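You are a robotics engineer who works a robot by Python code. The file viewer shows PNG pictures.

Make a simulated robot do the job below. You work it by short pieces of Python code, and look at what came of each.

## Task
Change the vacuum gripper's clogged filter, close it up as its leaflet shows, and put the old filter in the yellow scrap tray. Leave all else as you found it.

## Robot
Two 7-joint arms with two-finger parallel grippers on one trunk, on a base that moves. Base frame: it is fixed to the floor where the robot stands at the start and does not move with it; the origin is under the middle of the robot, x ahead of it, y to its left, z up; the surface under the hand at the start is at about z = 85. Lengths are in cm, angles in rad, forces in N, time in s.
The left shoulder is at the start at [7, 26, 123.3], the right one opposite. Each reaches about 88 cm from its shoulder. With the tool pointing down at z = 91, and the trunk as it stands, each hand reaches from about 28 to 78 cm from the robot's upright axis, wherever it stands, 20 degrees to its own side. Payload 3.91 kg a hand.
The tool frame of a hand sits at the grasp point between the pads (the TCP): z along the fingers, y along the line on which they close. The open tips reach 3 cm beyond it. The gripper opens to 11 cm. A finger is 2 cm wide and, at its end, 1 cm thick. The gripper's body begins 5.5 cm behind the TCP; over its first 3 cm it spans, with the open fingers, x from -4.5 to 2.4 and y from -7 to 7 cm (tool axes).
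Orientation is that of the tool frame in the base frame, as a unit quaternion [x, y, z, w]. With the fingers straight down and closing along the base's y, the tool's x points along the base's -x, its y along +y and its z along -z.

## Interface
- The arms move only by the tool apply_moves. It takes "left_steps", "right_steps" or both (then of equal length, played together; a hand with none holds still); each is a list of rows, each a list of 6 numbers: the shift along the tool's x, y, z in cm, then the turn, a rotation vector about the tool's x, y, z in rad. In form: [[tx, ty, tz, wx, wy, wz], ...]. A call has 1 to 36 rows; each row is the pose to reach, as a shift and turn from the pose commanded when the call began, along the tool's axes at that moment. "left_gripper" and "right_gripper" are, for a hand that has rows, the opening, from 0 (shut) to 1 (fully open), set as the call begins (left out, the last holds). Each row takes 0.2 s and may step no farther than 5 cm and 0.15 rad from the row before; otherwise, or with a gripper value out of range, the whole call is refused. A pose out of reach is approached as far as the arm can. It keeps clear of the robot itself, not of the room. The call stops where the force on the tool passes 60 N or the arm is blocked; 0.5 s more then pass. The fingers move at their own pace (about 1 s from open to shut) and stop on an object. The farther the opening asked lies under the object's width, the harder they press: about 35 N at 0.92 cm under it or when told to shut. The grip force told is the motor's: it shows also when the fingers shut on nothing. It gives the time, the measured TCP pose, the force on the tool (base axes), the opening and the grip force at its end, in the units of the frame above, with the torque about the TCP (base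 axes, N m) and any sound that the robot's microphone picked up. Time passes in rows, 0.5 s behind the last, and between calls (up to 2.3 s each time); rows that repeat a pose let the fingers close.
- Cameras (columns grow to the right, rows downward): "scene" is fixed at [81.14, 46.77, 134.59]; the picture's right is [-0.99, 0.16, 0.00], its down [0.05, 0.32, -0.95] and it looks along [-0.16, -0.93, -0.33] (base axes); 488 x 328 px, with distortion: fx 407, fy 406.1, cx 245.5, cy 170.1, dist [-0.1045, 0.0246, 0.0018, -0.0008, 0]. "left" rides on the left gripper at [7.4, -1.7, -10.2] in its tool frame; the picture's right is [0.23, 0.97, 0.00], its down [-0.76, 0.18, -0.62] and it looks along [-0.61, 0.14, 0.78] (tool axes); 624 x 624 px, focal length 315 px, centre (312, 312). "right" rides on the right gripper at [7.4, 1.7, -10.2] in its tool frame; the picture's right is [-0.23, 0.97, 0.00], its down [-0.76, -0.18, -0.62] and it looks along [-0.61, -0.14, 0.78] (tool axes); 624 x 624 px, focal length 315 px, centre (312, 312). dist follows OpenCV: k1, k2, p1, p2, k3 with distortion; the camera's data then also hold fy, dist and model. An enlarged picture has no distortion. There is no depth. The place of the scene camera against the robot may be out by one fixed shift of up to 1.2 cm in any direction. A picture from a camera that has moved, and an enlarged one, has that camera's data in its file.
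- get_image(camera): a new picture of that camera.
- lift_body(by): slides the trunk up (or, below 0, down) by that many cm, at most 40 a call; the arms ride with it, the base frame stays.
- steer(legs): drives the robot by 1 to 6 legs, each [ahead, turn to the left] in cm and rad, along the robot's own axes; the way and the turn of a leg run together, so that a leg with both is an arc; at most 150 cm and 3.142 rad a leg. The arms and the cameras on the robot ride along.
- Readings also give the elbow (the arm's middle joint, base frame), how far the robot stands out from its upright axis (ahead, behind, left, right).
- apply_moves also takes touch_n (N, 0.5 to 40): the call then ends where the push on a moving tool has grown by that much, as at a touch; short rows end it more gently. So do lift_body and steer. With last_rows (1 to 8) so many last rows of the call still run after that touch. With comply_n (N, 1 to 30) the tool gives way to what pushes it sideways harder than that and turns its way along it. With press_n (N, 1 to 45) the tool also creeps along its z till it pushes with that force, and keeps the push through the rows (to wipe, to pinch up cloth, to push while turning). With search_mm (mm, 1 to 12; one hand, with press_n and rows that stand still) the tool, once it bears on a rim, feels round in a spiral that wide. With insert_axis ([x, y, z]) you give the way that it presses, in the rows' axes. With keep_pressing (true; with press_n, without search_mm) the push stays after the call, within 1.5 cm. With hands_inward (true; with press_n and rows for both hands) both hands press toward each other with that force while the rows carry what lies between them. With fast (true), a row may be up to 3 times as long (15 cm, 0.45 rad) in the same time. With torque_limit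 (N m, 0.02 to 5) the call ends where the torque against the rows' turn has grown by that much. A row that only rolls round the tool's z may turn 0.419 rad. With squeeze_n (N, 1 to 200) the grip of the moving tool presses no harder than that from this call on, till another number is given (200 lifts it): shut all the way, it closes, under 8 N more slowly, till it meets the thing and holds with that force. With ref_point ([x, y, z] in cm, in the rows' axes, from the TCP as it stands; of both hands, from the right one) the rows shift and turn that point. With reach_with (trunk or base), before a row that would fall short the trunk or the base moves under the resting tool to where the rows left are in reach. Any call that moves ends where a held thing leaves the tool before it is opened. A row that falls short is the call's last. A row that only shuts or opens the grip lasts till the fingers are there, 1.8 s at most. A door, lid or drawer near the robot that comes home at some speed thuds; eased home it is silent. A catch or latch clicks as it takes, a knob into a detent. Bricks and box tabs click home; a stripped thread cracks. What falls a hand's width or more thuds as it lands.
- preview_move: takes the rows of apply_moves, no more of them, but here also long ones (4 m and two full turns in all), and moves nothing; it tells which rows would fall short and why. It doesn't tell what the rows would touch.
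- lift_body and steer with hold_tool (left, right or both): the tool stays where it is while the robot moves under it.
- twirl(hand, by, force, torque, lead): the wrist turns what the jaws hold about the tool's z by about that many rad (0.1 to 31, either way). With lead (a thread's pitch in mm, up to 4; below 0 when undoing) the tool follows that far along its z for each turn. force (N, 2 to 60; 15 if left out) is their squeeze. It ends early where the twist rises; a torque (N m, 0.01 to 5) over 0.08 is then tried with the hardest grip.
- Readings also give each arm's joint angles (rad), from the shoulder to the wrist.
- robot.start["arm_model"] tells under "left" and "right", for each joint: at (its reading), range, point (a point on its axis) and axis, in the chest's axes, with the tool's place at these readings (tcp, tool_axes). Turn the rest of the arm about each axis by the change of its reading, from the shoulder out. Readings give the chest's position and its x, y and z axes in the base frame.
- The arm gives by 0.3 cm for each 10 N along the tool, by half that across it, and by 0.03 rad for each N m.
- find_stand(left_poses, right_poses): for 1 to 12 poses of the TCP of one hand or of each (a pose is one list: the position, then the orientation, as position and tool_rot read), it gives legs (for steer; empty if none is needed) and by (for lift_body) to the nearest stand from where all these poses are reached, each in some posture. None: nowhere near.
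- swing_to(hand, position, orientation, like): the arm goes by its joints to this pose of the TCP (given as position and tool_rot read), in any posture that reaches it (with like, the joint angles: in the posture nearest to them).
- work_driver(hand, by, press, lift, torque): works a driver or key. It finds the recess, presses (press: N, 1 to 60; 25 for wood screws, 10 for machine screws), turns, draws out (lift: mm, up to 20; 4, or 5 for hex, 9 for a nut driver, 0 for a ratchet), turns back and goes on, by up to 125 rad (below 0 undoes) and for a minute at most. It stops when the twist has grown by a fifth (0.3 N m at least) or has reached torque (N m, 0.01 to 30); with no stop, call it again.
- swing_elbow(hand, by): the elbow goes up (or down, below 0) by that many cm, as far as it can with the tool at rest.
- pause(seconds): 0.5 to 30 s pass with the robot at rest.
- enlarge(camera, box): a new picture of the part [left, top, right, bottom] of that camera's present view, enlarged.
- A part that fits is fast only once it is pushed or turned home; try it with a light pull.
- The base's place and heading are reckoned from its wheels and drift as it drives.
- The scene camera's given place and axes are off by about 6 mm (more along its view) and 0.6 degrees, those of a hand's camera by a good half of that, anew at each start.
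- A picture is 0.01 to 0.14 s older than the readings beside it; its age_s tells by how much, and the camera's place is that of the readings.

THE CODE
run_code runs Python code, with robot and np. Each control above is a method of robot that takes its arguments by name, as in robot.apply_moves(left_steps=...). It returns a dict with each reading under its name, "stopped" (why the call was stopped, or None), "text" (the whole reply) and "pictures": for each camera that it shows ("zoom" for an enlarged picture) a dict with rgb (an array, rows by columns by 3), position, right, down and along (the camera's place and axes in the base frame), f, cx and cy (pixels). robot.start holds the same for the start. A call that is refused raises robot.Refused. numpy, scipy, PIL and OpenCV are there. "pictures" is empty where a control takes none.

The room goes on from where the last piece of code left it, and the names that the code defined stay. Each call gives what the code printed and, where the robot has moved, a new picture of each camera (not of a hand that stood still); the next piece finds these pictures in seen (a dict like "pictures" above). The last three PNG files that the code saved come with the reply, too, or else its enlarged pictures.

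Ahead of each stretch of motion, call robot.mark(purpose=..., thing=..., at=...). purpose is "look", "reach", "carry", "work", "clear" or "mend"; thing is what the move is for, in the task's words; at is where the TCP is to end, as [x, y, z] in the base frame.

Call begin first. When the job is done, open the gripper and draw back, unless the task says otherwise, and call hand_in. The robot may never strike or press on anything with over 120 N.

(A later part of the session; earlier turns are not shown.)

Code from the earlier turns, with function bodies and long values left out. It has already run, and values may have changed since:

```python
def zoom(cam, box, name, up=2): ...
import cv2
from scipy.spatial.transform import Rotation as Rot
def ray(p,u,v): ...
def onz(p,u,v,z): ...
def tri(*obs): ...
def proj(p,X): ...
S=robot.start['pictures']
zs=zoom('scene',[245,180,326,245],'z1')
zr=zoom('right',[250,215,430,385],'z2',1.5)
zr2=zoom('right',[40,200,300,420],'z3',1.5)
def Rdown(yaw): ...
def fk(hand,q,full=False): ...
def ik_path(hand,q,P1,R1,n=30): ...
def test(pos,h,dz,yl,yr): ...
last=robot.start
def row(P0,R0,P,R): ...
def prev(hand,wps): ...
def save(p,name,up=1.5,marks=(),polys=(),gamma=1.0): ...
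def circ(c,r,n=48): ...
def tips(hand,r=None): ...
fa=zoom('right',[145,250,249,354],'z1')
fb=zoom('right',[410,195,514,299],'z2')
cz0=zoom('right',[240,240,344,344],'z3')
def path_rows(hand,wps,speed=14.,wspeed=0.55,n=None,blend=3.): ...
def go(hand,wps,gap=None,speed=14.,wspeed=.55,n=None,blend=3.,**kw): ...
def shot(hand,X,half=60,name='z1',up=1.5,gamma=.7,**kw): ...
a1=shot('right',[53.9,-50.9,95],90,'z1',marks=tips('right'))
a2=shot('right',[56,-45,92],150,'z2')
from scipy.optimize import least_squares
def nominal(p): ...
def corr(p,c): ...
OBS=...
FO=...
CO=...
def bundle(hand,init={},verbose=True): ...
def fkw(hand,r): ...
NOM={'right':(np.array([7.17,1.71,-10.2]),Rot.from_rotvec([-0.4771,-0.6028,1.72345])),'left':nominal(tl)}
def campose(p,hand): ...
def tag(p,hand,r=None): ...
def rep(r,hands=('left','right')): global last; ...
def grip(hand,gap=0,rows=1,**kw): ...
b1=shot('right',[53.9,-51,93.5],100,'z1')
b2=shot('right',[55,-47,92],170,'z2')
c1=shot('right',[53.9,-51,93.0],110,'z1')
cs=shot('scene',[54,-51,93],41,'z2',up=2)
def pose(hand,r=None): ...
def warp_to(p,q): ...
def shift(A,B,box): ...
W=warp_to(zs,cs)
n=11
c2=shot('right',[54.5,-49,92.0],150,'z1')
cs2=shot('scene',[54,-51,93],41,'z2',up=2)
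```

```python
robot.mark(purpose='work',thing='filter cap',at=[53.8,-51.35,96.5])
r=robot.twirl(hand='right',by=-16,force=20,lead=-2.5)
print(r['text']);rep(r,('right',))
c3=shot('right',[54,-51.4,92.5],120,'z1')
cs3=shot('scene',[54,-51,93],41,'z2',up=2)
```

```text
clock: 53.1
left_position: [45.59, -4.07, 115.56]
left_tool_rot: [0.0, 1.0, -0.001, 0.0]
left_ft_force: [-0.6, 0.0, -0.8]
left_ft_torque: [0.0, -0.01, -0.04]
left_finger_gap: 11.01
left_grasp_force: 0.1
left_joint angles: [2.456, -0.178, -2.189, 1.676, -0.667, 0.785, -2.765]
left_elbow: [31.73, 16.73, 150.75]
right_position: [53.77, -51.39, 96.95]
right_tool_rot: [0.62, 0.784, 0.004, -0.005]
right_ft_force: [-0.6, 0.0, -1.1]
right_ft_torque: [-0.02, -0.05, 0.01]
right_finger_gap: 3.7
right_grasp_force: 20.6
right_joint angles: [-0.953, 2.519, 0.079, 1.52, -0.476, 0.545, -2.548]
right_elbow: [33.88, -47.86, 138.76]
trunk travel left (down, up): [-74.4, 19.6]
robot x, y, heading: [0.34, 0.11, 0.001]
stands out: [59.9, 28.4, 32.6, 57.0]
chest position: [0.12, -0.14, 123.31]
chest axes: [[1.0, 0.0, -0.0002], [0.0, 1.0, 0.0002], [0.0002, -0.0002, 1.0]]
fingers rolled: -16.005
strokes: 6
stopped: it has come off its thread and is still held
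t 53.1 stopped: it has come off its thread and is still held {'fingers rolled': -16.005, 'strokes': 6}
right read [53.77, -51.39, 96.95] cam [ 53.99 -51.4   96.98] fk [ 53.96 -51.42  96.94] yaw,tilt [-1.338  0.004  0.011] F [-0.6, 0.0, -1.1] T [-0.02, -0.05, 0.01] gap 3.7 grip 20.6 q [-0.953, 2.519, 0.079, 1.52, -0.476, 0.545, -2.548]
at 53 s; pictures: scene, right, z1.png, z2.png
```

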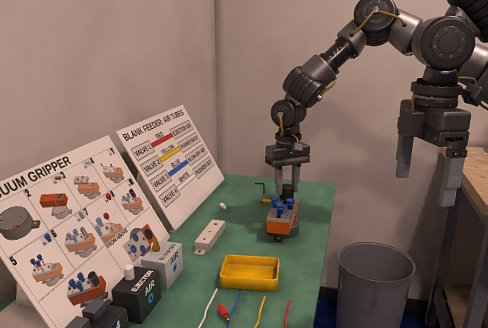

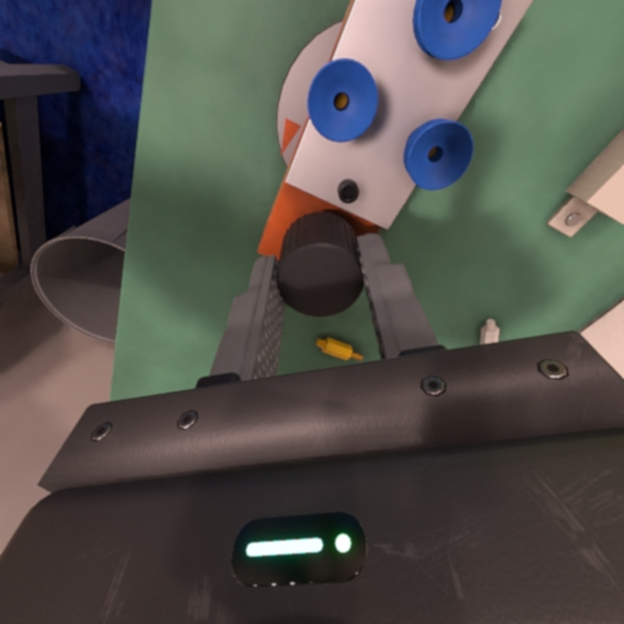

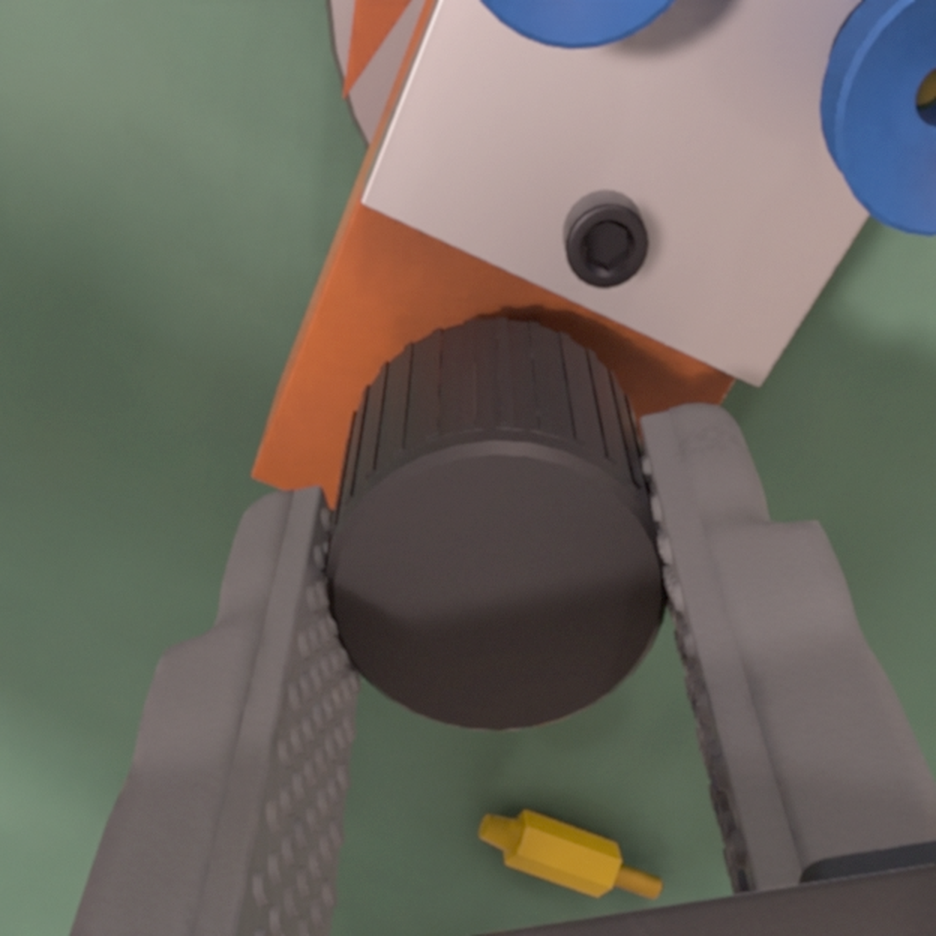

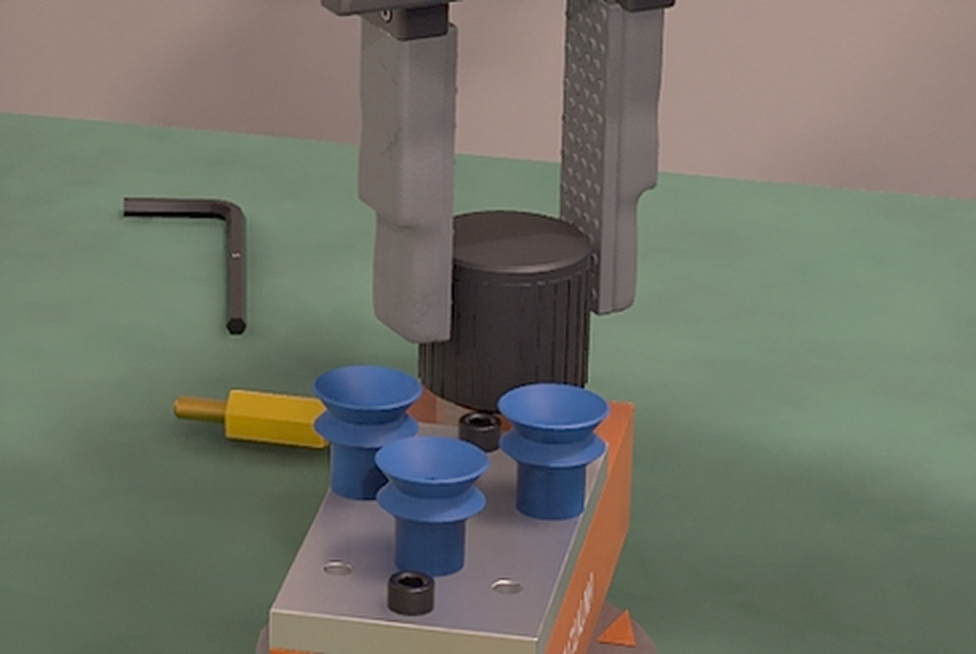

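```python
YR=-2.0
wp=[([54.0,-51.4,102.5],-1.338),([45,-59.5,99],YR),([45,-59.5,90.6],YR)]
print(robot.preview_move(right_steps=path_rows('right',wp))['text'])
robot.mark(purpose='carry',thing='filter cap',at=[45,-59.5,89.5])
go('right',wp,speed=11,blend=2)
go('right',[([45,-59.5,88.9],YR)],n=8,touch_n=2.5)
d1=shot('scene',[54,-51,92],41,'z2',up=2)
```

```text
every row is in reach
t 56.6 stopped: None {"right joints allow a turn about the tool's z of": [5.236, -1.222]}
right read [44.8, -59.58, 90.6] cam [ 44.87 -59.7   90.41] fk [ 44.74 -59.67  90.41] yaw,tilt [-1.997e+00 -3.000e-03 -1.000e-03] F [-0.3, 0.1, 0.7] T [0.02, 0.01, 0.02] gap 3.69 grip 27.9 q [-0.955, 2.211, 0.073, 1.587, -0.583, 0.339, -2.157]
t 58.5 stopped: stopped in row 7 (right hand): the force on the tool changed by as much as was asked; the commanded pose now lies on the row's line, as far along as the tool got {"right joints allow a turn about the tool's z of": [5.236, -1.222], 'stopped in row 7 (right hand)': "the force on the tool changed by as much as was asked; the commanded pose now lies on the row's line, as far along as the tool got"}
right read [44.89, -59.4, 89.53] cam [ 44.94 -59.36  89.63] fk [ 44.93 -59.44  89.55] yaw,tilt [-1.997e+00 -3.000e-03  1.000e-03] F [0.1, 0.3, 1.1] T [0.02, -0.01, -0.04] gap 3.69 grip 27.6 q [-0.988, 2.215, 0.087, 1.578, -0.567, 0.33, -2.149]
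at 58 s; pictures: scene, right, z2.png
```

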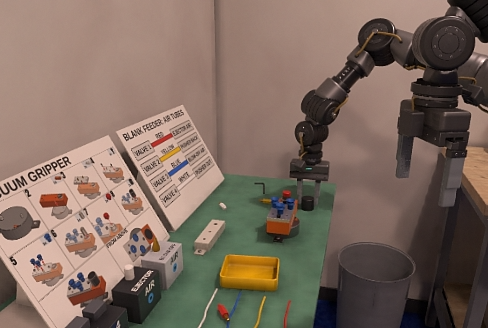

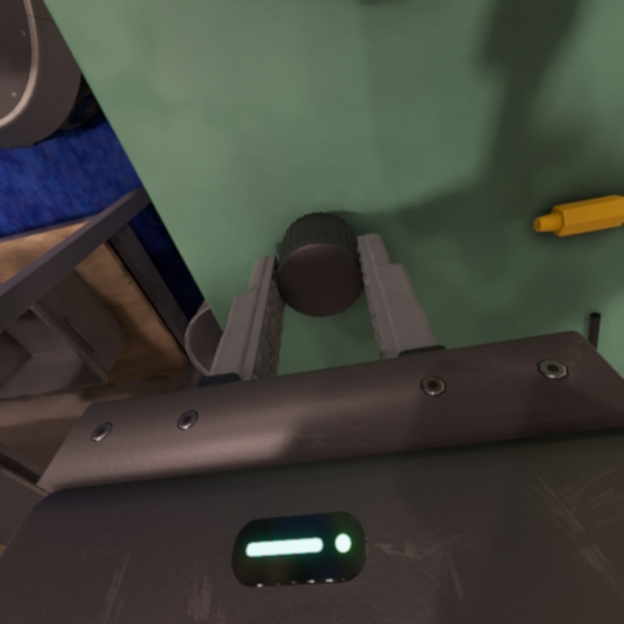

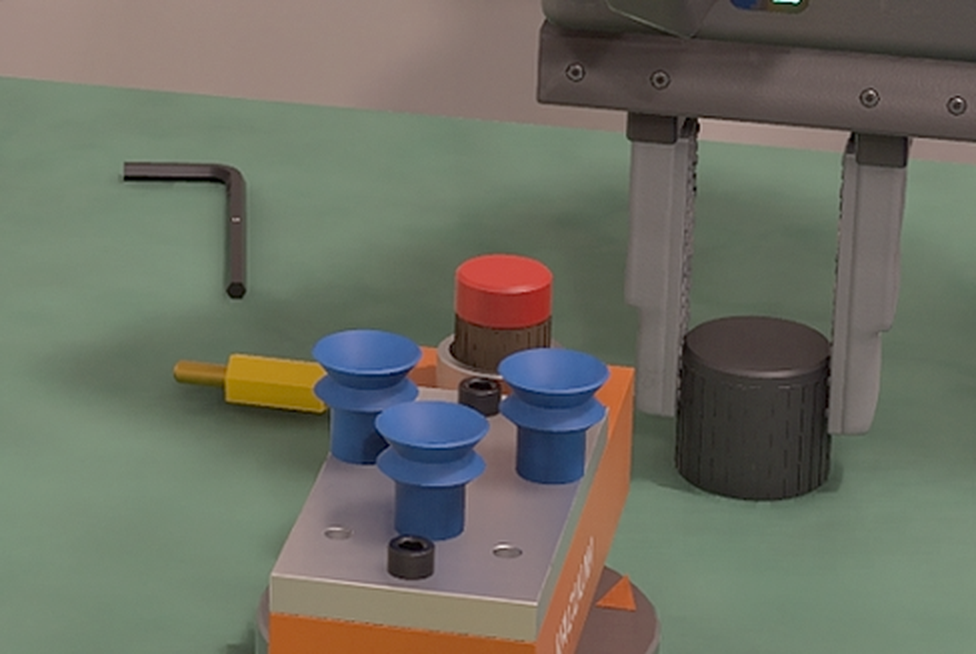

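```python
OFF={'right':(np.array([.17,-.04,0]),np.array([.12,-.02,.02])),'left':(np.zeros(3),np.zeros(3))}
def pose(hand,r=None):
    if r is not None: return np.array(r[hand+'_position'],float),Rot.from_quat(r[hand+'_tool_rot'])
    key='_est_'+hand
    if last.get(key) is None or last[key][0]!=last['clock']:
        Pc,Rc=campose(robot.get_image(camera=hand)['pictures'][hand],hand)
        Pr,Rr=pose(hand,last);Pf,Rf=fkw(hand,last)
        last[key]=(last['clock'],(Pc+Pr+OFF[hand][0]+Pf+OFF[hand][1])/3,Rot.concatenate([Rc,Rr]).mean(),Pc)
    return last[key][1].copy(),last[key][2]
last['_est_right']=None
CAPPARK=pose('right')[0];print(CAPPARK)
robot.mark(purpose='clear',thing='filter cap',at=[45,-59.4,95])
grip('right',4.9)
robot.mark(purpose='reach',thing='red plug',at=[54,-51.4,96.15])
go('right',[([45,-59.42,98],YR),([52,-53.2,100],YR),([54,-51.4,98.4],YR)],blend=4)
e1=shot('right',[54.3,-50.6,92.5],100,'z1')
e2=shot('right',[55,-49,92],190,'z2')
es=shot('scene',[54,-51,93],41,'z3',up=2)
```

```text
[ 45.01973251 -59.41993927  89.57398877]
t 59.0 stopped: None {'left_mean force': [0.08, 0.11, 0.25], 'right_mean force': [0.2, 0.21, 0.39], "right joints allow a turn about the tool's z of": [5.236, -1.222]}
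right read [44.9, -59.44, 89.49] cam [ 45.04 -59.47  89.58] fk [ 44.95 -59.4   89.48] yaw,tilt [-2.005e+00 -4.000e-03  2.000e-03] F [-0.4, 0.3, -0.2] T [-0.03, 0.0, 0.02] gap 4.89 grip 0.1 q [-0.99, 2.215, 0.089, 1.578, -0.567, 0.33, -2.14]
t 61.5 stopped: None {"right joints allow a turn about the tool's z of": [5.236, -1.047]}
right read [53.96, -51.33, 98.68] cam [ 54.06 -51.27  98.59] fk [ 54.04 -51.37  98.64] yaw,tilt [-1.998  0.003  0.004] F [0.2, 0.2, -0.2] T [-0.01, 0.02, -0.01] gap 4.89 grip 0.0 q [-0.935, 2.464, 0.204, 1.51, -0.658, 0.534, -1.969]
at 61 s; pictures: scene, right, z1.png, z2.png, z3.png
```

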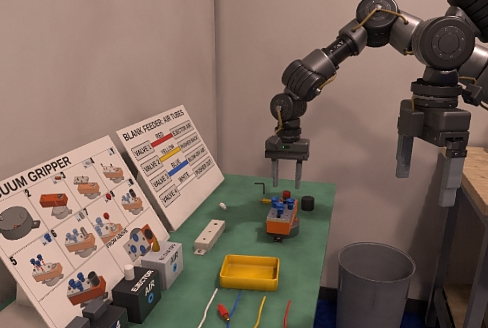

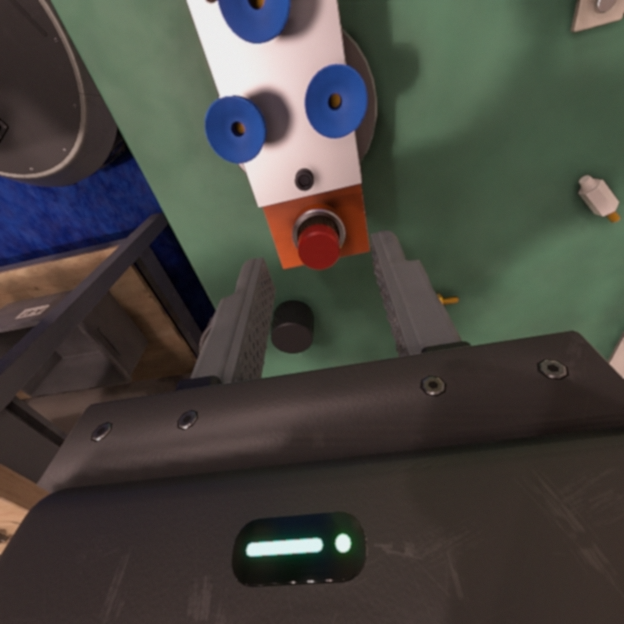

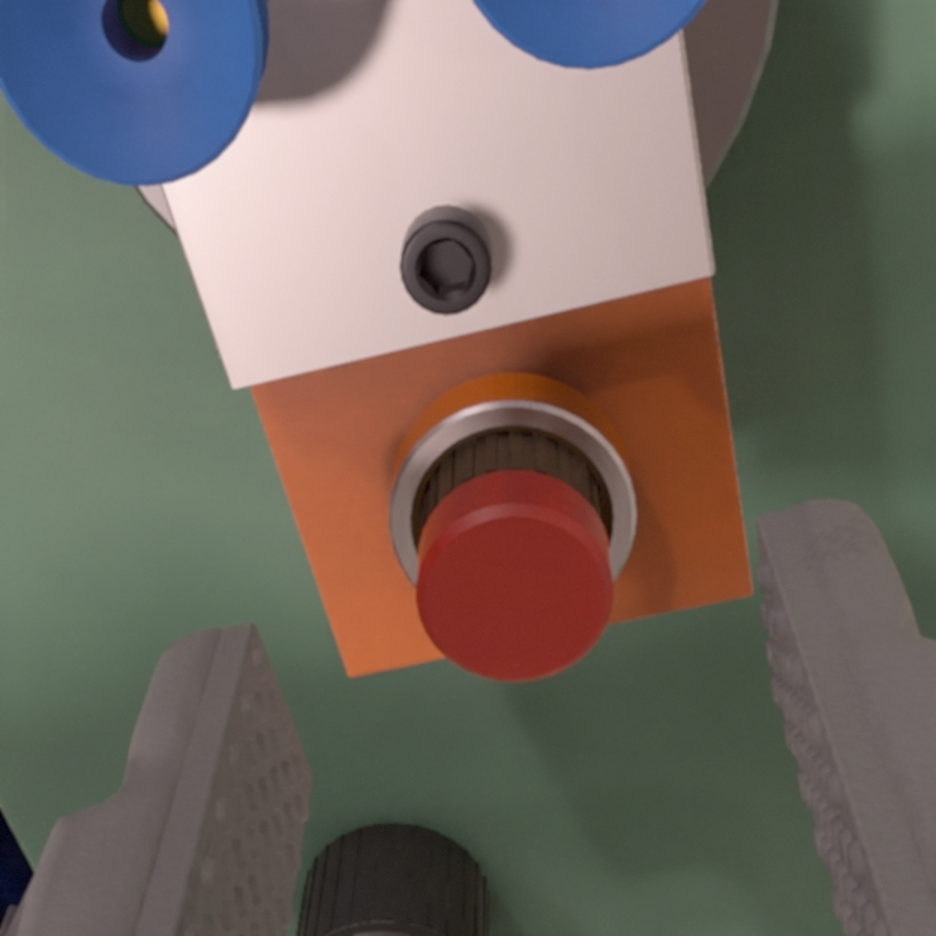

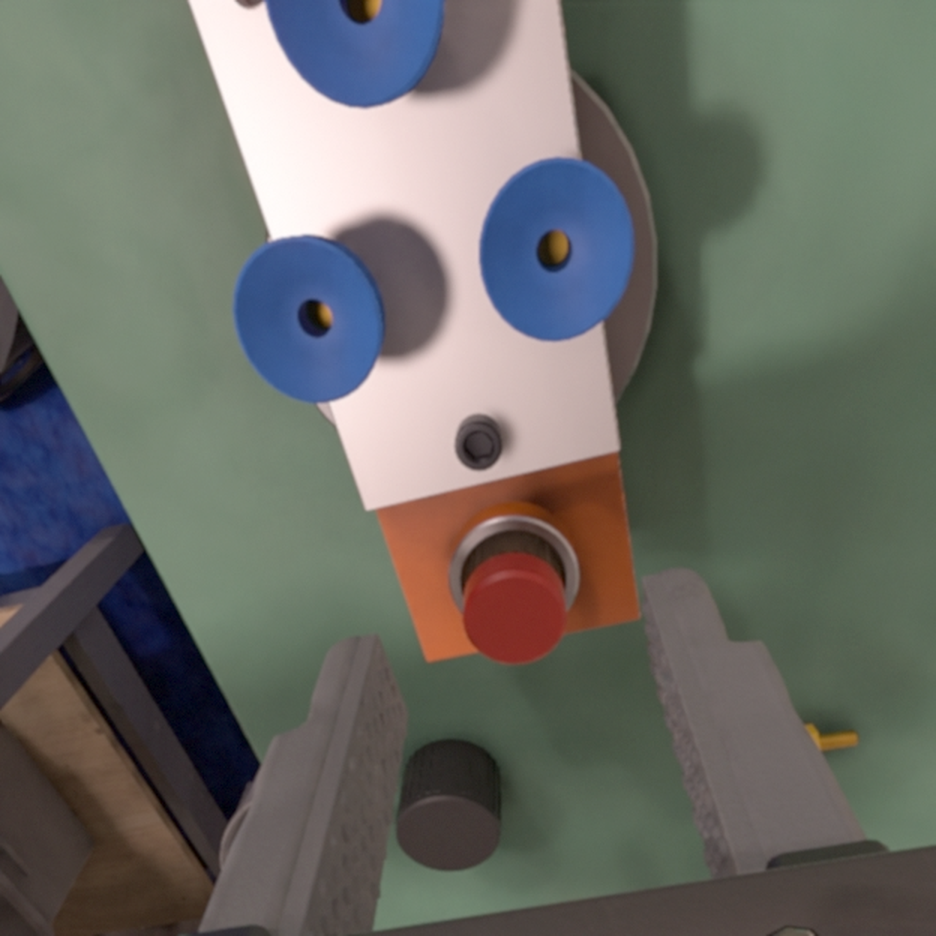

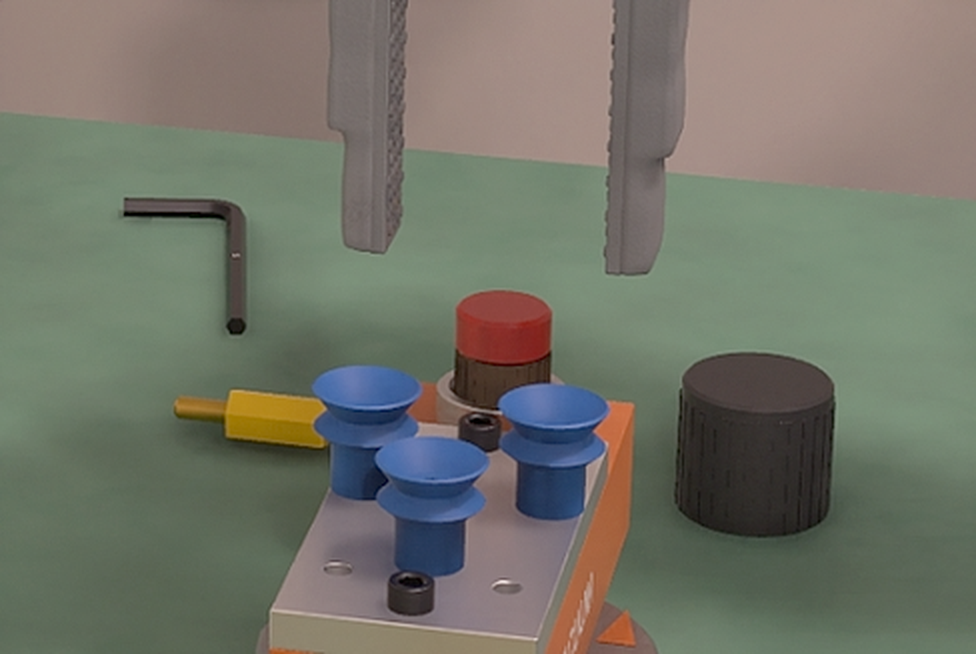

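```python
for p in (c2,c3): tag(p,'right')
for p in (zs,es): p['hand']='scene';p['P']=p['position'];p['R']=Rot.identity()
PO=list(OBS['right'])+[(c2,'p1',336,463),(c2,'p2',719,510),(c2,'t1',329,376),(c2,'s1',540,436),(c3,'p1',363,203),(c3,'p2',761,387),(c3,'bt1',251,478),(c3,'t1',343,101),(c3,'s1',606,244),
 (e1,'p1',232,389),(e1,'p2',715,274),(e1,'bt1',347,678),(e1,'bt2',754,595),(e1,'s1',446,266)]
PO+=[(zs,'p3',521,400),(zs,'p4',297,374),(zs,'p1',584,233),(zs,'bb3',516,548),(zs,'bt1',608,201),(zs,'h1',497,354),(es,'p3',535,637),(es,'p4',272,610),(es,'bt1',634,403),(es,'h1',507,587),(es,'s1',480,420)]
PF=list(FO['right'])+[(e1,1,-1,254,623),(e1,-1,-1,314,777),(e1,1,1,755,516),(c3,1,-1,321,486),(c3,1,1,640,416)]
PC=list(CO['right'])+[(e1,'plugtop',u,v) for u,v in [(417,592),(613,590),(515,682),(513,503),(445,657),(585,653)]]+[(e1,'plugbot',u,v) for u,v in [(512,471),(450,492),(577,492),(427,520),(602,523)]]+[(e1,'collar',u,v) for u,v in [(390,515),(637,512),(512,400),(430,430),(600,432),(412,582),(618,575)]]
PC+=[(es,'plugtop',u,v) for u,v in [(456,315),(552,316),(504,336)]]+[(es,'plugbot',u,v) for u,v in [(456,345),(551,346),(504,365)]]+[(es,'collar',u,v) for u,v in [(436,385),(470,407),(495,411)]]
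AX={'cap':94.5,'plugtop':94,'plugbot':93.3,'collar':92.2}   # circles on the socket's axis
def vkey(p): return (p['hand'],)+tuple(np.round(p['position'],2))
def camc(p,c,d):
    # c: mount error, d: pose error (world)
    q=corr(p,c);dR=Rot.from_rotvec(d[3:]);q['position']=p['P']+d[:3]+dR.apply(q['position']-p['P'])
    for k in ('right','down','along'): q[k]=dR.apply(q[k])
    q['P']=p['P']+d[:3];q['R']=dR*p['R'];return q
def ups(p): return 2 if p['hand']=='scene' else 1.5
def BA():
    names=sorted({o[1] for o in PO});cn=sorted({o[1] for o in PC});vs=sorted({vkey(o[0]) for o in PO+PC if o[0]['hand']!='scene'});hs=sorted({o[0]['hand'] for o in PO})
    idx={};x0=[]
    def add(k,v): idx[k]=slice(len(x0),len(x0)+len(v));x0.extend(v)
    for h in hs: add(h,[0]*6)
    for v in vs: add(v,[0]*6)
    add('fing',[1,3,.1]);add('axis',[54,-51.4])
    for n in names: o=[o for o in PO if o[1]==n][0];add(n,list(onz(o[0],o[2]/ups(o[0]),o[3]/ups(o[0]),90)))
    for n in cn: add(n,[AX[n],1.3])
    x0=np.array(x0,float)
    def res(x):
        cache={}
        def C(p):
            if id(p) not in cache: cache[id(p)]=camc(p,x[idx[p['hand']]],x[idx[vkey(p)]] if vkey(p) in idx else np.zeros(6))
            return cache[id(p)]
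        r=[];f=x[idx['fing']]
        for h in hs: r+=list(x[idx[h]]/np.array([.3]*3+[.006]*3)/(2 if h=='scene' else 1))
        for v in vs: r+=list(x[idx[v]]/np.array([.07]*3+[.002]*3))
        r+=list((f-[1,3,.1])/[.05,.08,.1])
        for p,n,u,v in PO: r+=list((proj(C(p),x[idx[n]])*ups(p)-[u,v])/1.5)
        for p,sx,sy,u,v in PF:
            q=C(p);r+=list((proj(q,q['P']+q['R'].apply([sx*f[0],sy*(p['gap']/2+f[2]),f[1]]))*1.5-[u,v])/4)
        for p,n,u,v in PC:
            z,rad=x[idx[n]];r.append((np.linalg.norm(onz(C(p),u/ups(p),v/ups(p),z)[:2]-x[idx['axis']])-rad)/(.07 if p['hand']=='scene' else .025))
        return np.r_[r,(x-x0)/30]
    s=least_squares(res,x0,max_nfev=15);G={k:s.x[i] for k,i in idx.items()}
    print('max res',np.abs(s.fun).max().round(1))
    return G
G=BA()
np.set_printoptions(suppress=True)
for k,v in G.items(): print(k,v.round(3))
print('tool now',camc(e1,G['right'],G[vkey(e1)])['P'],pose('right')[0])
```

```text
max res 28.0
right [-0.397  0.366 -0.413  0.04   0.042  0.014]
scene [ 1.178  1.433  0.16  -0.002  0.024  0.005]
('right', np.float64(36.28), np.float64(-44.33), np.float64(118.85)) [ 0.516  0.199 -0.418 -0.    -0.009  0.005]
('right', np.float64(46.6), np.float64(-49.72), np.float64(105.89)) [-0.131 -0.196 -0.395 -0.006 -0.003  0.005]
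('right', np.float64(46.64), np.float64(-49.87), np.float64(109.3)) [-0.048 -0.056 -0.28  -0.006 -0.001  0.005]
('right', np.float64(46.64), np.float64(-49.68), np.float64(105.89)) [-0.115 -0.23  -0.269 -0.005 -0.001  0.005]
('right', np.float64(51.75), np.float64(-58.63), np.float64(105.97)) [-0.254 -0.223  0.01   0.001  0.005 -0.007]
('right', np.float64(53.98), np.float64(-43.92), np.float64(107.26)) [-0.057  0.207  0.624  0.017  0.001 -0.005]
('right', np.float64(56.22), np.float64(-44.19), np.float64(106.08)) [-0.062  0.378  0.447  0.013  0.002 -0.006]
('right', np.float64(58.71), np.float64(-45.27), np.float64(108.79)) [ 0.135 -0.098  0.279 -0.009  0.001  0.004]
fing [0.973 3.056 0.176]
axis [ 53.89  -51.537]
bb1 [ 50.188 -52.603  87.554]
bb2 [ 54.937 -55.465  89.935]
bb3 [ 56.253 -39.13   87.375]
bt1 [ 50.207 -52.409  90.839]
bt2 [ 55.464 -54.879  90.492]
h1 [ 56.334 -41.425  91.559]
p1 [ 52.159 -48.225  91.603]
p2 [ 57.551 -50.729  91.035]
p3 [ 56.365 -39.014  91.504]
p4 [ 61.406 -41.306  91.311]
s1 [ 55.255 -48.405  92.291]
sc [ 71.372 -53.091  84.726]
t1 [ 51.48  -46.698  88.597]
t2 [ 52.539 -46.806  87.798]
wb [ 70.481 -51.271  83.971]
cap [94.051  1.909]
collar [91.807  1.561]
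plugbot [92.814  1.13 ]
plugtop [93.656  1.17 ]
tool now [ 54.19719314 -51.37002061  98.86733959] [ 54.11604006 -51.34514294  98.64172867]
at 61 s; pictures: none, as the robot has not moved
```

```python
PO=[(p,'t0' if (n=='t1' and (p is c2 or p is c3)) else n,u,v) for p,n,u,v in PO]+[(cz0,'t0',695,76),(a2,'t0',281,223)]
G=BA()
for k,v in G.items(): print(k if isinstance(k,str) else 'view',v.round(3))
print('tool now',camc(e1,G['right'],G[vkey(e1)])['P'],pose('right')[0])
for p in (b2,c1,c2,c3): print(camc(p,G['right'],G[vkey(p)])['P'].round(2))
```

```text
max res 2.0
right [ 0.104 -0.269  0.074  0.005 -0.005  0.002]
scene [ 0.754  0.248  0.626 -0.003 -0.002 -0.004]
view [ 0.047 -0.061 -0.002 -0.    -0.     0.001]
view [ 0.006 -0.001  0.026 -0.    -0.001  0.002]
view [-0.051 -0.006  0.042 -0.001  0.001  0.001]
view [ 0.026 -0.032  0.058 -0.001  0.001  0.002]
view [-0.026  0.044 -0.007  0.001  0.    -0.002]
view [-0.005  0.002 -0.008  0.    -0.    -0.002]
view [-0.027  0.071 -0.079  0.    -0.    -0.   ]
view [ 0.02  -0.021 -0.039 -0.001 -0.    -0.001]
fing [0.97  3.005 0.077]
axis [ 53.944 -51.389]
bb1 [ 50.495 -52.22   87.998]
bb2 [ 55.129 -55.016  90.049]
bb3 [ 56.688 -38.731  88.066]
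bt1 [ 50.493 -52.213  91.153]
bt2 [ 55.55  -54.546  91.105]
h1 [ 56.627 -41.179  92.12 ]
p1 [ 52.377 -48.158  92.055]
p2 [ 57.421 -50.462  92.052]
p3 [ 56.692 -38.717  92.103]
p4 [ 61.694 -40.997  92.095]
s1 [ 55.254 -48.461  92.652]
sc [ 71.638 -52.462  85.918]
t0 [ 51.83  -47.907  88.078]
t1 [ 52.204 -46.106  87.966]
t2 [ 53.003 -46.481  88.039]
wb [ 70.842 -50.645  85.133]
cap [94.525  1.891]
collar [92.165  1.488]
plugbot [93.168  1.104]
plugtop [93.933  1.104]
tool now [ 54.08259649 -51.29251378  98.54962229] [ 54.11604006 -51.34514294  98.64172867]
[ 54.05 -51.39  95.73]
[ 53.93 -51.36  95.74]
[ 53.94 -51.42  95.84]
[ 53.99 -51.4   96.97]
at 61 s; pictures: none, as the robot has not moved
```

```python
def rel(hand,d,yaw=None,**kw):
    P,R=pose(hand); return go(hand,[(P+np.array(d),R if yaw is None else yaw)],**kw)
rel('right',[-0.13,-0.09,-2.28],YR,gap=3.2,n=4)
fs=shot('scene',[54,-51,93],41,'z3',up=2)
f1=shot('right',[54.3,-50.6,92.5],110,'z1')
```

```text
t 62.7 stopped: None {"right joints allow a turn about the tool's z of": [5.061, -1.047]}
right read [53.99, -51.43, 96.4] cam [ 54.15 -51.47  96.46] fk [ 53.99 -51.53  96.31] yaw,tilt [-1.997  0.006 -0.006] F [0.0, -0.4, -0.2] T [0.02, -0.02, 0.0] gap 3.18 grip 0.0 q [-0.988, 2.463, 0.209, 1.501, -0.632, 0.499, -1.962]
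at 63 s; pictures: scene, right, z3.png, z1.png
```

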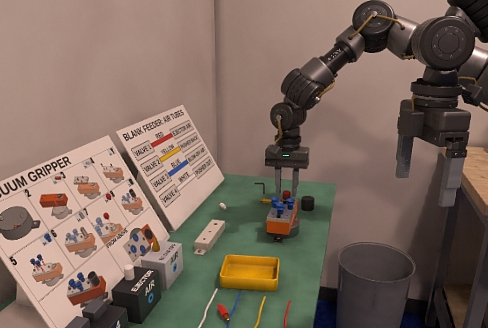

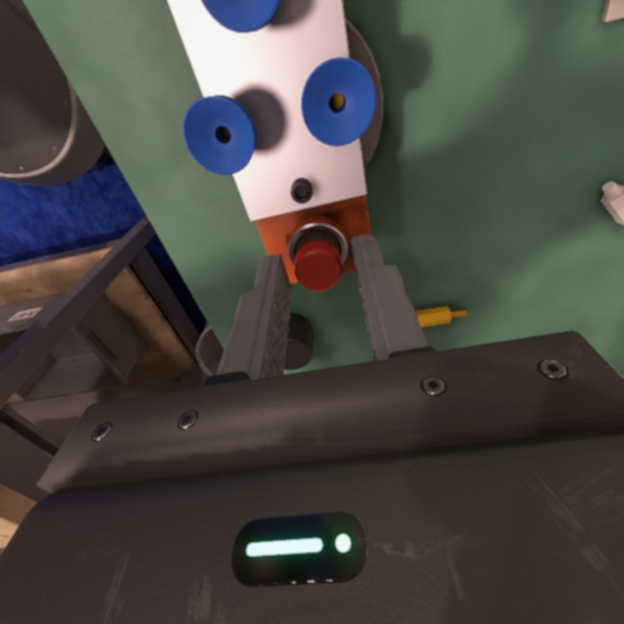

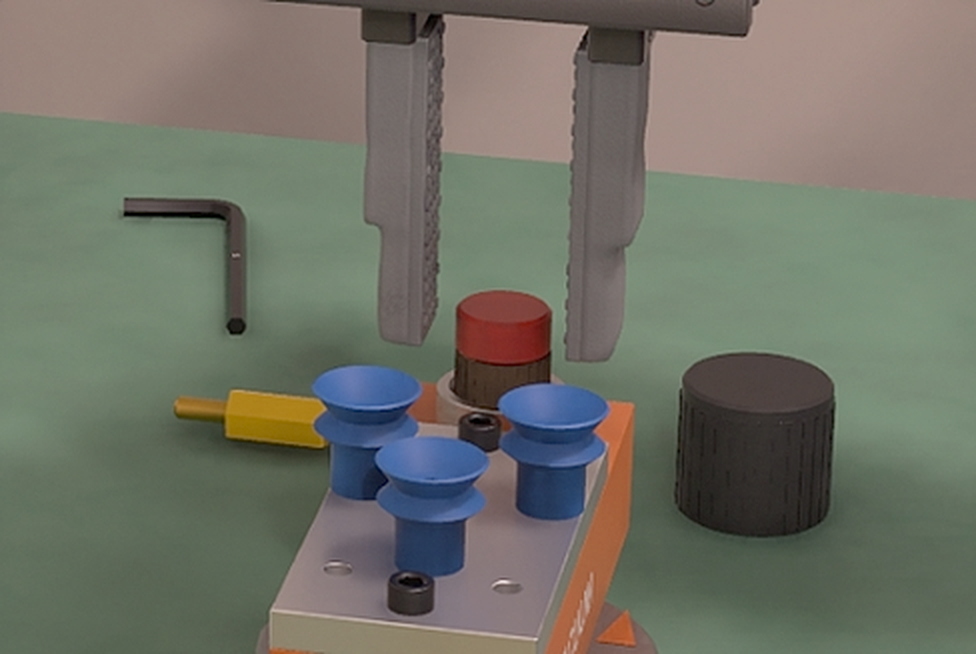

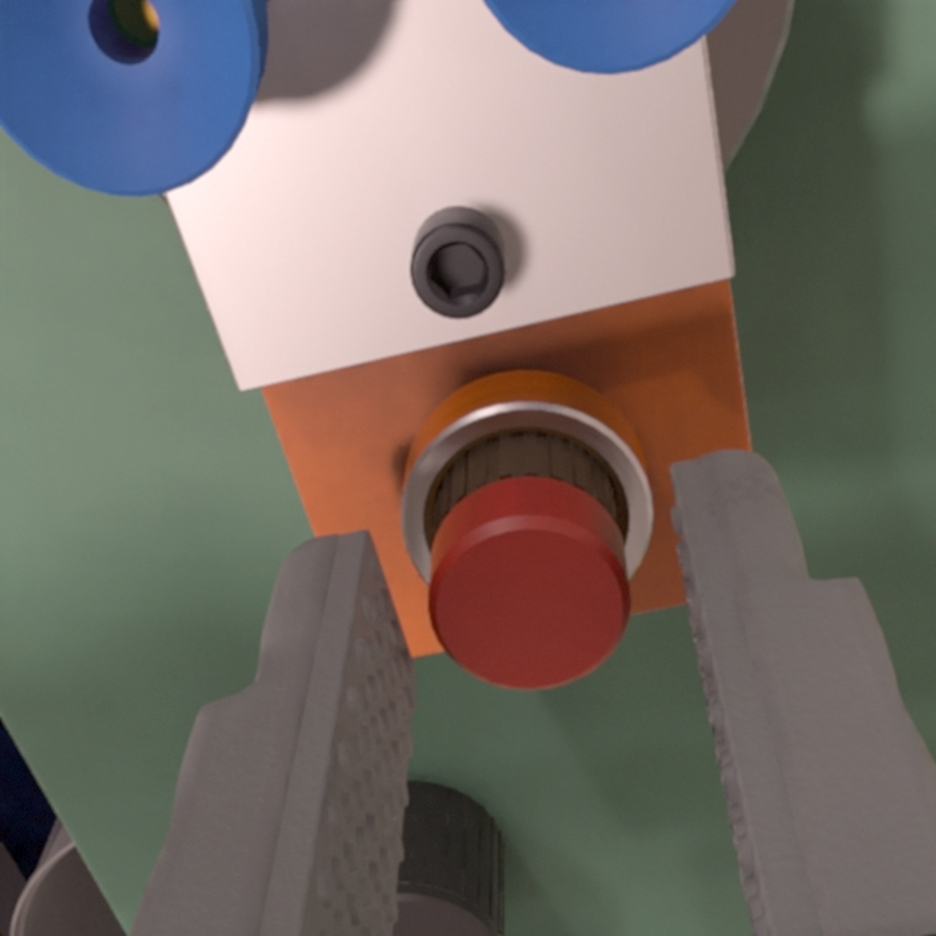

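```python
def pnp(p,obs,cal=None,sig=(.15,.003),syaw=None):
    c=G[p['hand']] if cal is None else cal
    sg=np.array([sig[0],sig[0],.12,sig[1],sig[1],syaw or sig[1]])
    def res(d):
        q=camc(p,c,d);return np.r_[np.concatenate([(proj(q,G[n])*1.5-[u,v])/1.5 for n,u,v in obs]),d/sg]
    s=least_squares(res,np.zeros(6));q=camc(p,c,s.x)
    print('pnp P',q['P'].round(2),'tip',(q['P']+q['R'].apply([0,0,3])).round(2),'d',s.x.round(3),'max',np.abs(s.fun).max().round(1));return q
q=pnp(f1,[('p1',240,391),('p2',735,275),('s1',458,270)])
tip=q['P']+q['R'].apply([0,0,3]);d=np.r_[G['axis']-tip[:2],-0.07];print(d)
assert np.linalg.norm(d)<.35
rel('right',d,gap=0,n=2,squeeze_n=25)
if last['right_grasp_force']<15: grip('right',0)
g1=shot('right',[54.3,-50.6,92.5],110,'z1');g1full=tag(robot.get_image(camera='right')['pictures']['right'],'right')
gs=shot('scene',[54,-51,93],41,'z3',up=2)
PLUGPOSE=pose('right');print(PLUGPOSE[0])
robot.mark(purpose='work',thing='red plug',at=[54,-51.4,99.3])
rel('right',[0,0,3.0],n=8)
g2=shot('right',[54.3,-50.6,94],110,'z2')
gs2=shot('scene',[54,-51,93],41,'z3',up=2)
```

```text
pnp P [ 54.04 -51.42  96.38] tip [ 54.02 -51.44  93.38] d [-0.108  0.056 -0.084 -0.001 -0.001 -0.001] max 1.2
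[-0.08052005  0.05166711 -0.07      ]
t 64.1 stopped: None {"right joints allow a turn about the tool's z of": [5.061, -1.047]}
right read [53.83, -51.33, 96.4] cam [ 54.07 -51.4   96.28] fk [ 53.89 -51.47  96.31] yaw,tilt [-1.998  0.006 -0.005] F [-0.6, -0.6, 0.3] T [-0.04, -0.01, 0.01] gap 2.07 grip 21.1 q [-0.986, 2.461, 0.208, 1.506, -0.63, 0.496, -1.96]
[ 54.0259417  -51.42107309  96.33470798]
t 66.0 stopped: None {"right joints allow a turn about the tool's z of": [5.236, -1.047]}
right read [53.72, -51.35, 99.11] cam [ 53.91 -51.36  99.15] fk [ 53.8  -51.42  99.04] yaw,tilt [-1.998  0.006 -0.005] F [0.2, -0.4, 0.1] T [0.02, 0.02, -0.04] gap 2.07 grip 20.7 q [-0.923, 2.459, 0.213, 1.522, -0.684, 0.525, -1.977]
at 66 s; pictures: scene, right, z1.png, z2.png, z3.png
```

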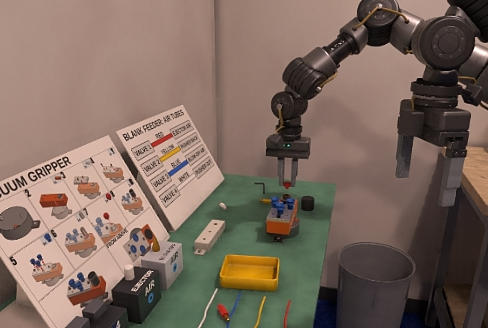

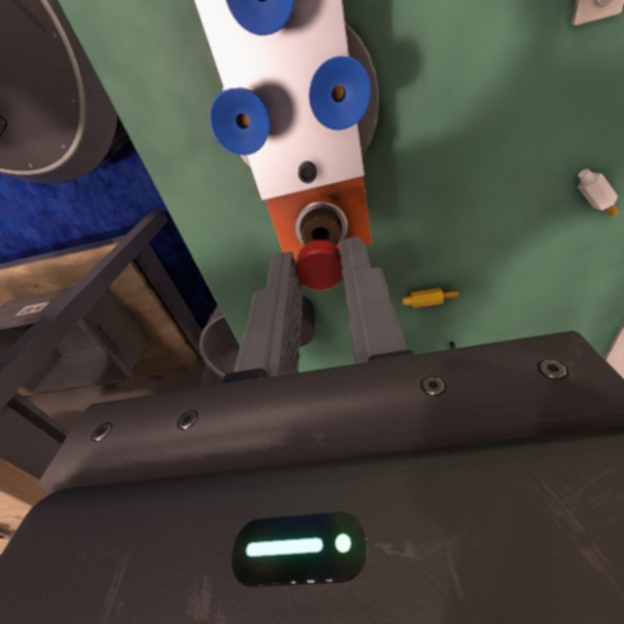

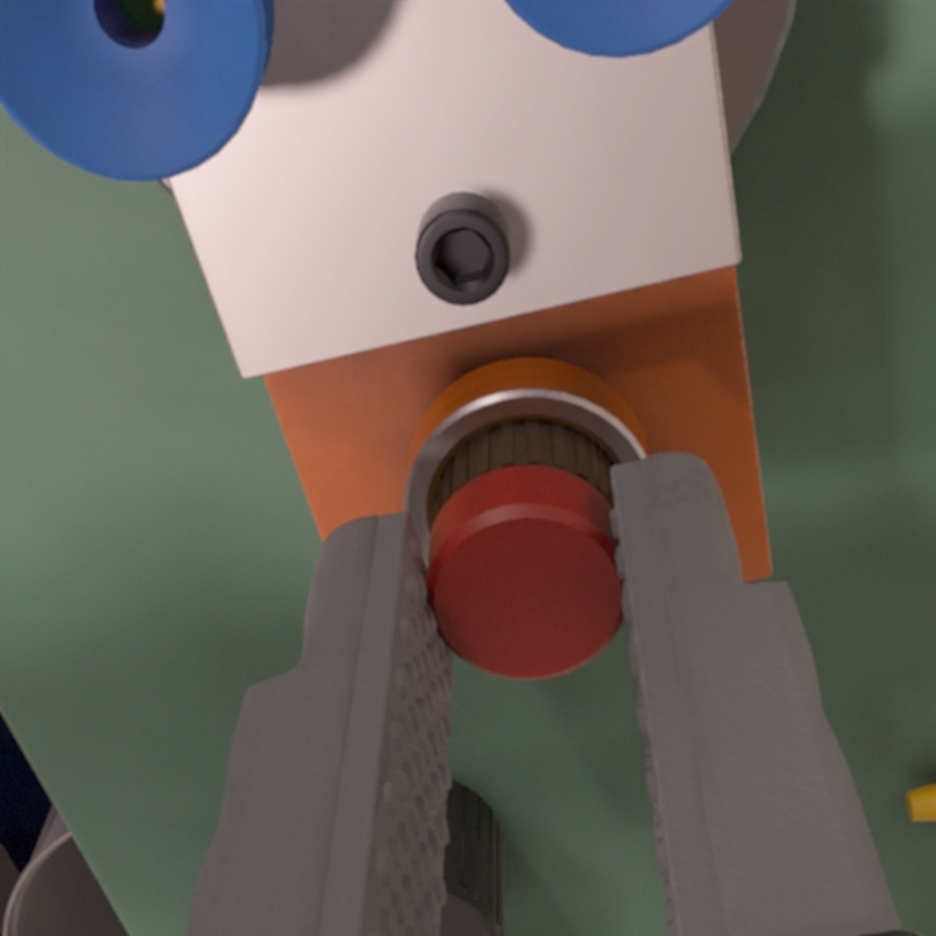

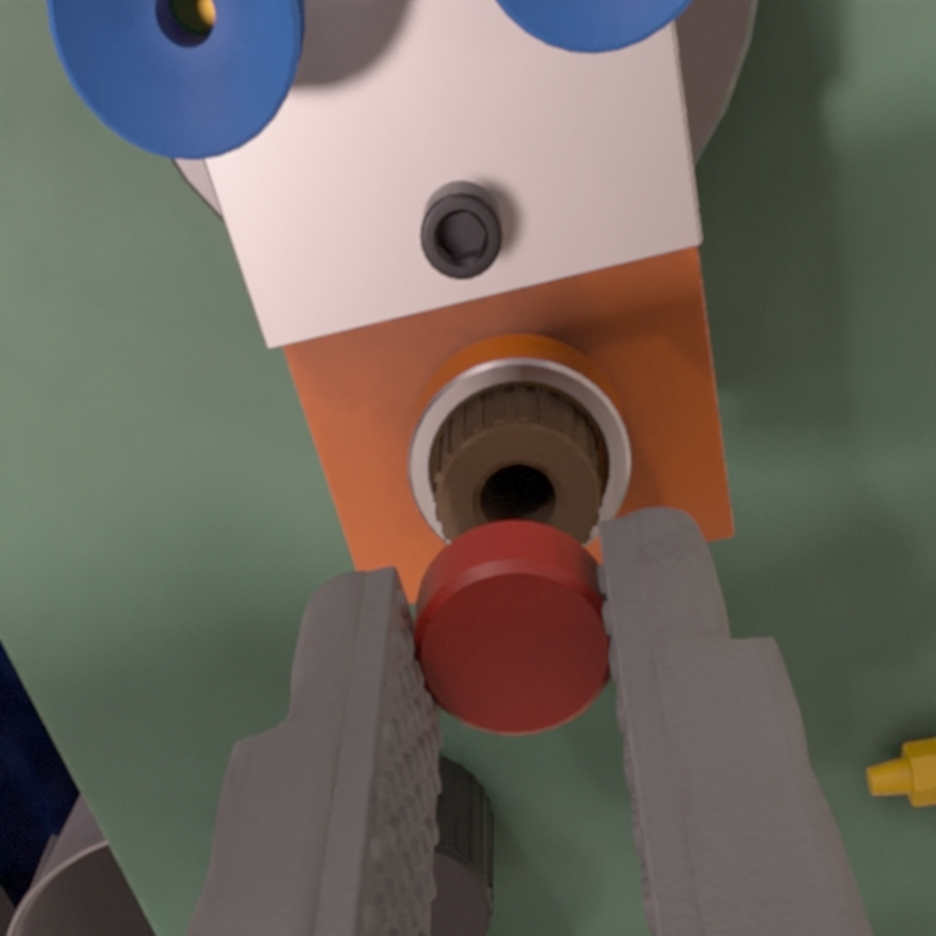

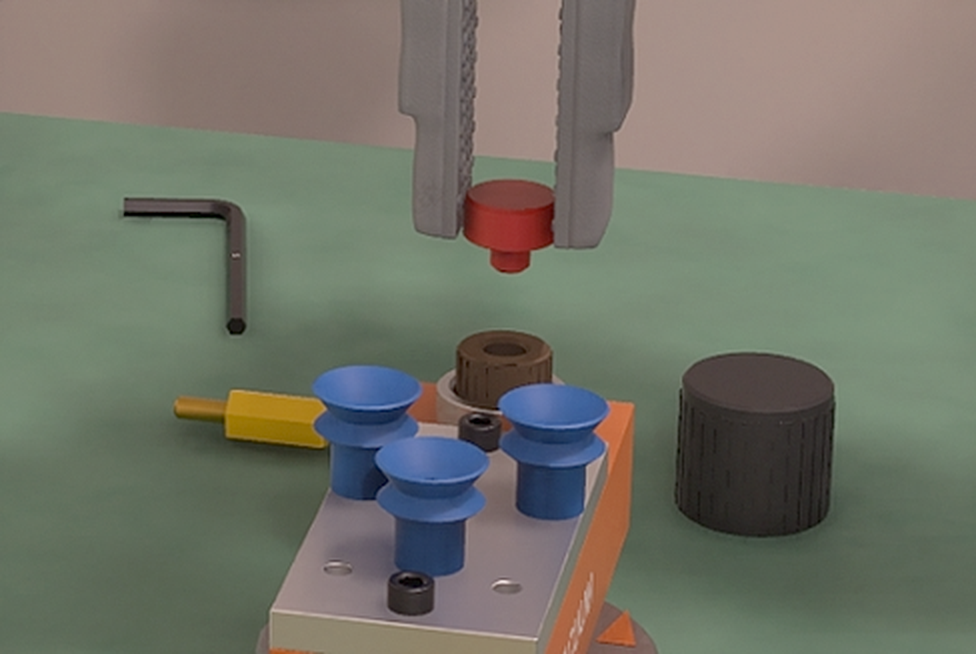

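```python
print('bench foot',onz(seen['right'],160,215,0).round(0),'bin',onz(seen['right'],200,340,35).round(0))
for uv in [(206,252),(190,277),(177,299),(164,319)]: print('tube end',onz(S['left'],*uv,85.2).round(1))
print('red bit',onz(S['left'],208,324,85.5).round(1))
def arc(s,th,b):
    c=s*np.sinc(th/2/np.pi); return np.array([b[0]+c*np.cos(b[2]+th/2),b[1]+c*np.sin(b[2]+th/2),b[2]+th])
def as_if(hand,wps,b):
    b0=last['robot x, y, heading'];dh=b0[2]-b[2]
    return prev(hand,[(Rot.from_euler('z',dh).apply(np.array(P)-[b[0],b[1],0])+[b0[0],b0[1],0],y+dh) for P,y in wps])['text']
YL=0.6
for s_,th in ((19,-0.8),(21,-0.78)):
    b=arc(s_,th,last['robot x, y, heading']);print(b)
    print(as_if('left',[([54,-51.4,101],YL),([54,-51.4,95.3],YL),([54,-51.4,103],YL),([67.6,-15,98],YL),([67.6,-15,90.5],YL),([67.6,-15,96],YL),([75.9,10.3,96],YL),([75.9,10.3,90.5],YL),([75.9,10.3,100],YL),([54,-51.4,103],YL),([54,-51.4,95.3],YL)],b))
    for h in (-0.35,-0.25):
        print(h,as_if('right',[([54,-51.4,99],YR),([54,-51.4,95.5],YR),([45,-59.4,89.5],YR)],[b[0],b[1],h]))
nf0=tag(zoom('left',[300,300,404,404],'z1',1.5),'left')
la=tag(zoom('left',[135,185,239,289],'z2'),'left');save(la,'z2',1.5,tips('left'),gamma=.7)
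lb=tag(zoom('left',[390,240,494,344],'z3'),'left');save(lb,'z3',1.5,tips('left'),gamma=.7)
```

```text
bench foot [-11. -47.   0.] bin [-14. -80.  35.]
tube end [ 62.3 -15.6  85.2]
tube end [ 67.1 -17.9  85.2]
tube end [ 71.8 -19.9  85.2]
tube end [ 76.6 -22.2  85.2]
red bit [ 75.8 -14.9  85.5]
[17.38440185 -7.07617485 -0.799     ]
left hand would fall short: row 7, 8, 9, 10 (row 7: joint 3, 5 at its end (1 is at the shoulder); short by 5.1 cm and 0.0 rad; another posture of the arm reaches the last pose; with reach_with the robot looks for a place from which the rows are in reach)
-0.35 every row is in reach
-0.25 every row is in reach
[19.28221953 -7.65415872 -0.779     ]
left hand would fall short: row 7, 8, 9, 10 (row 7: joint 3, 5 at its end (1 is at the shoulder); short by 4.7 cm and 0.0 rad; another posture of the arm reaches the last pose; with reach_with the robot looks for a place from which the rows are in reach)
-0.35 every row is in reach
-0.25 every row is in reach
at 66 s; pictures: scene, z1.png, z2.png, z3.png
```

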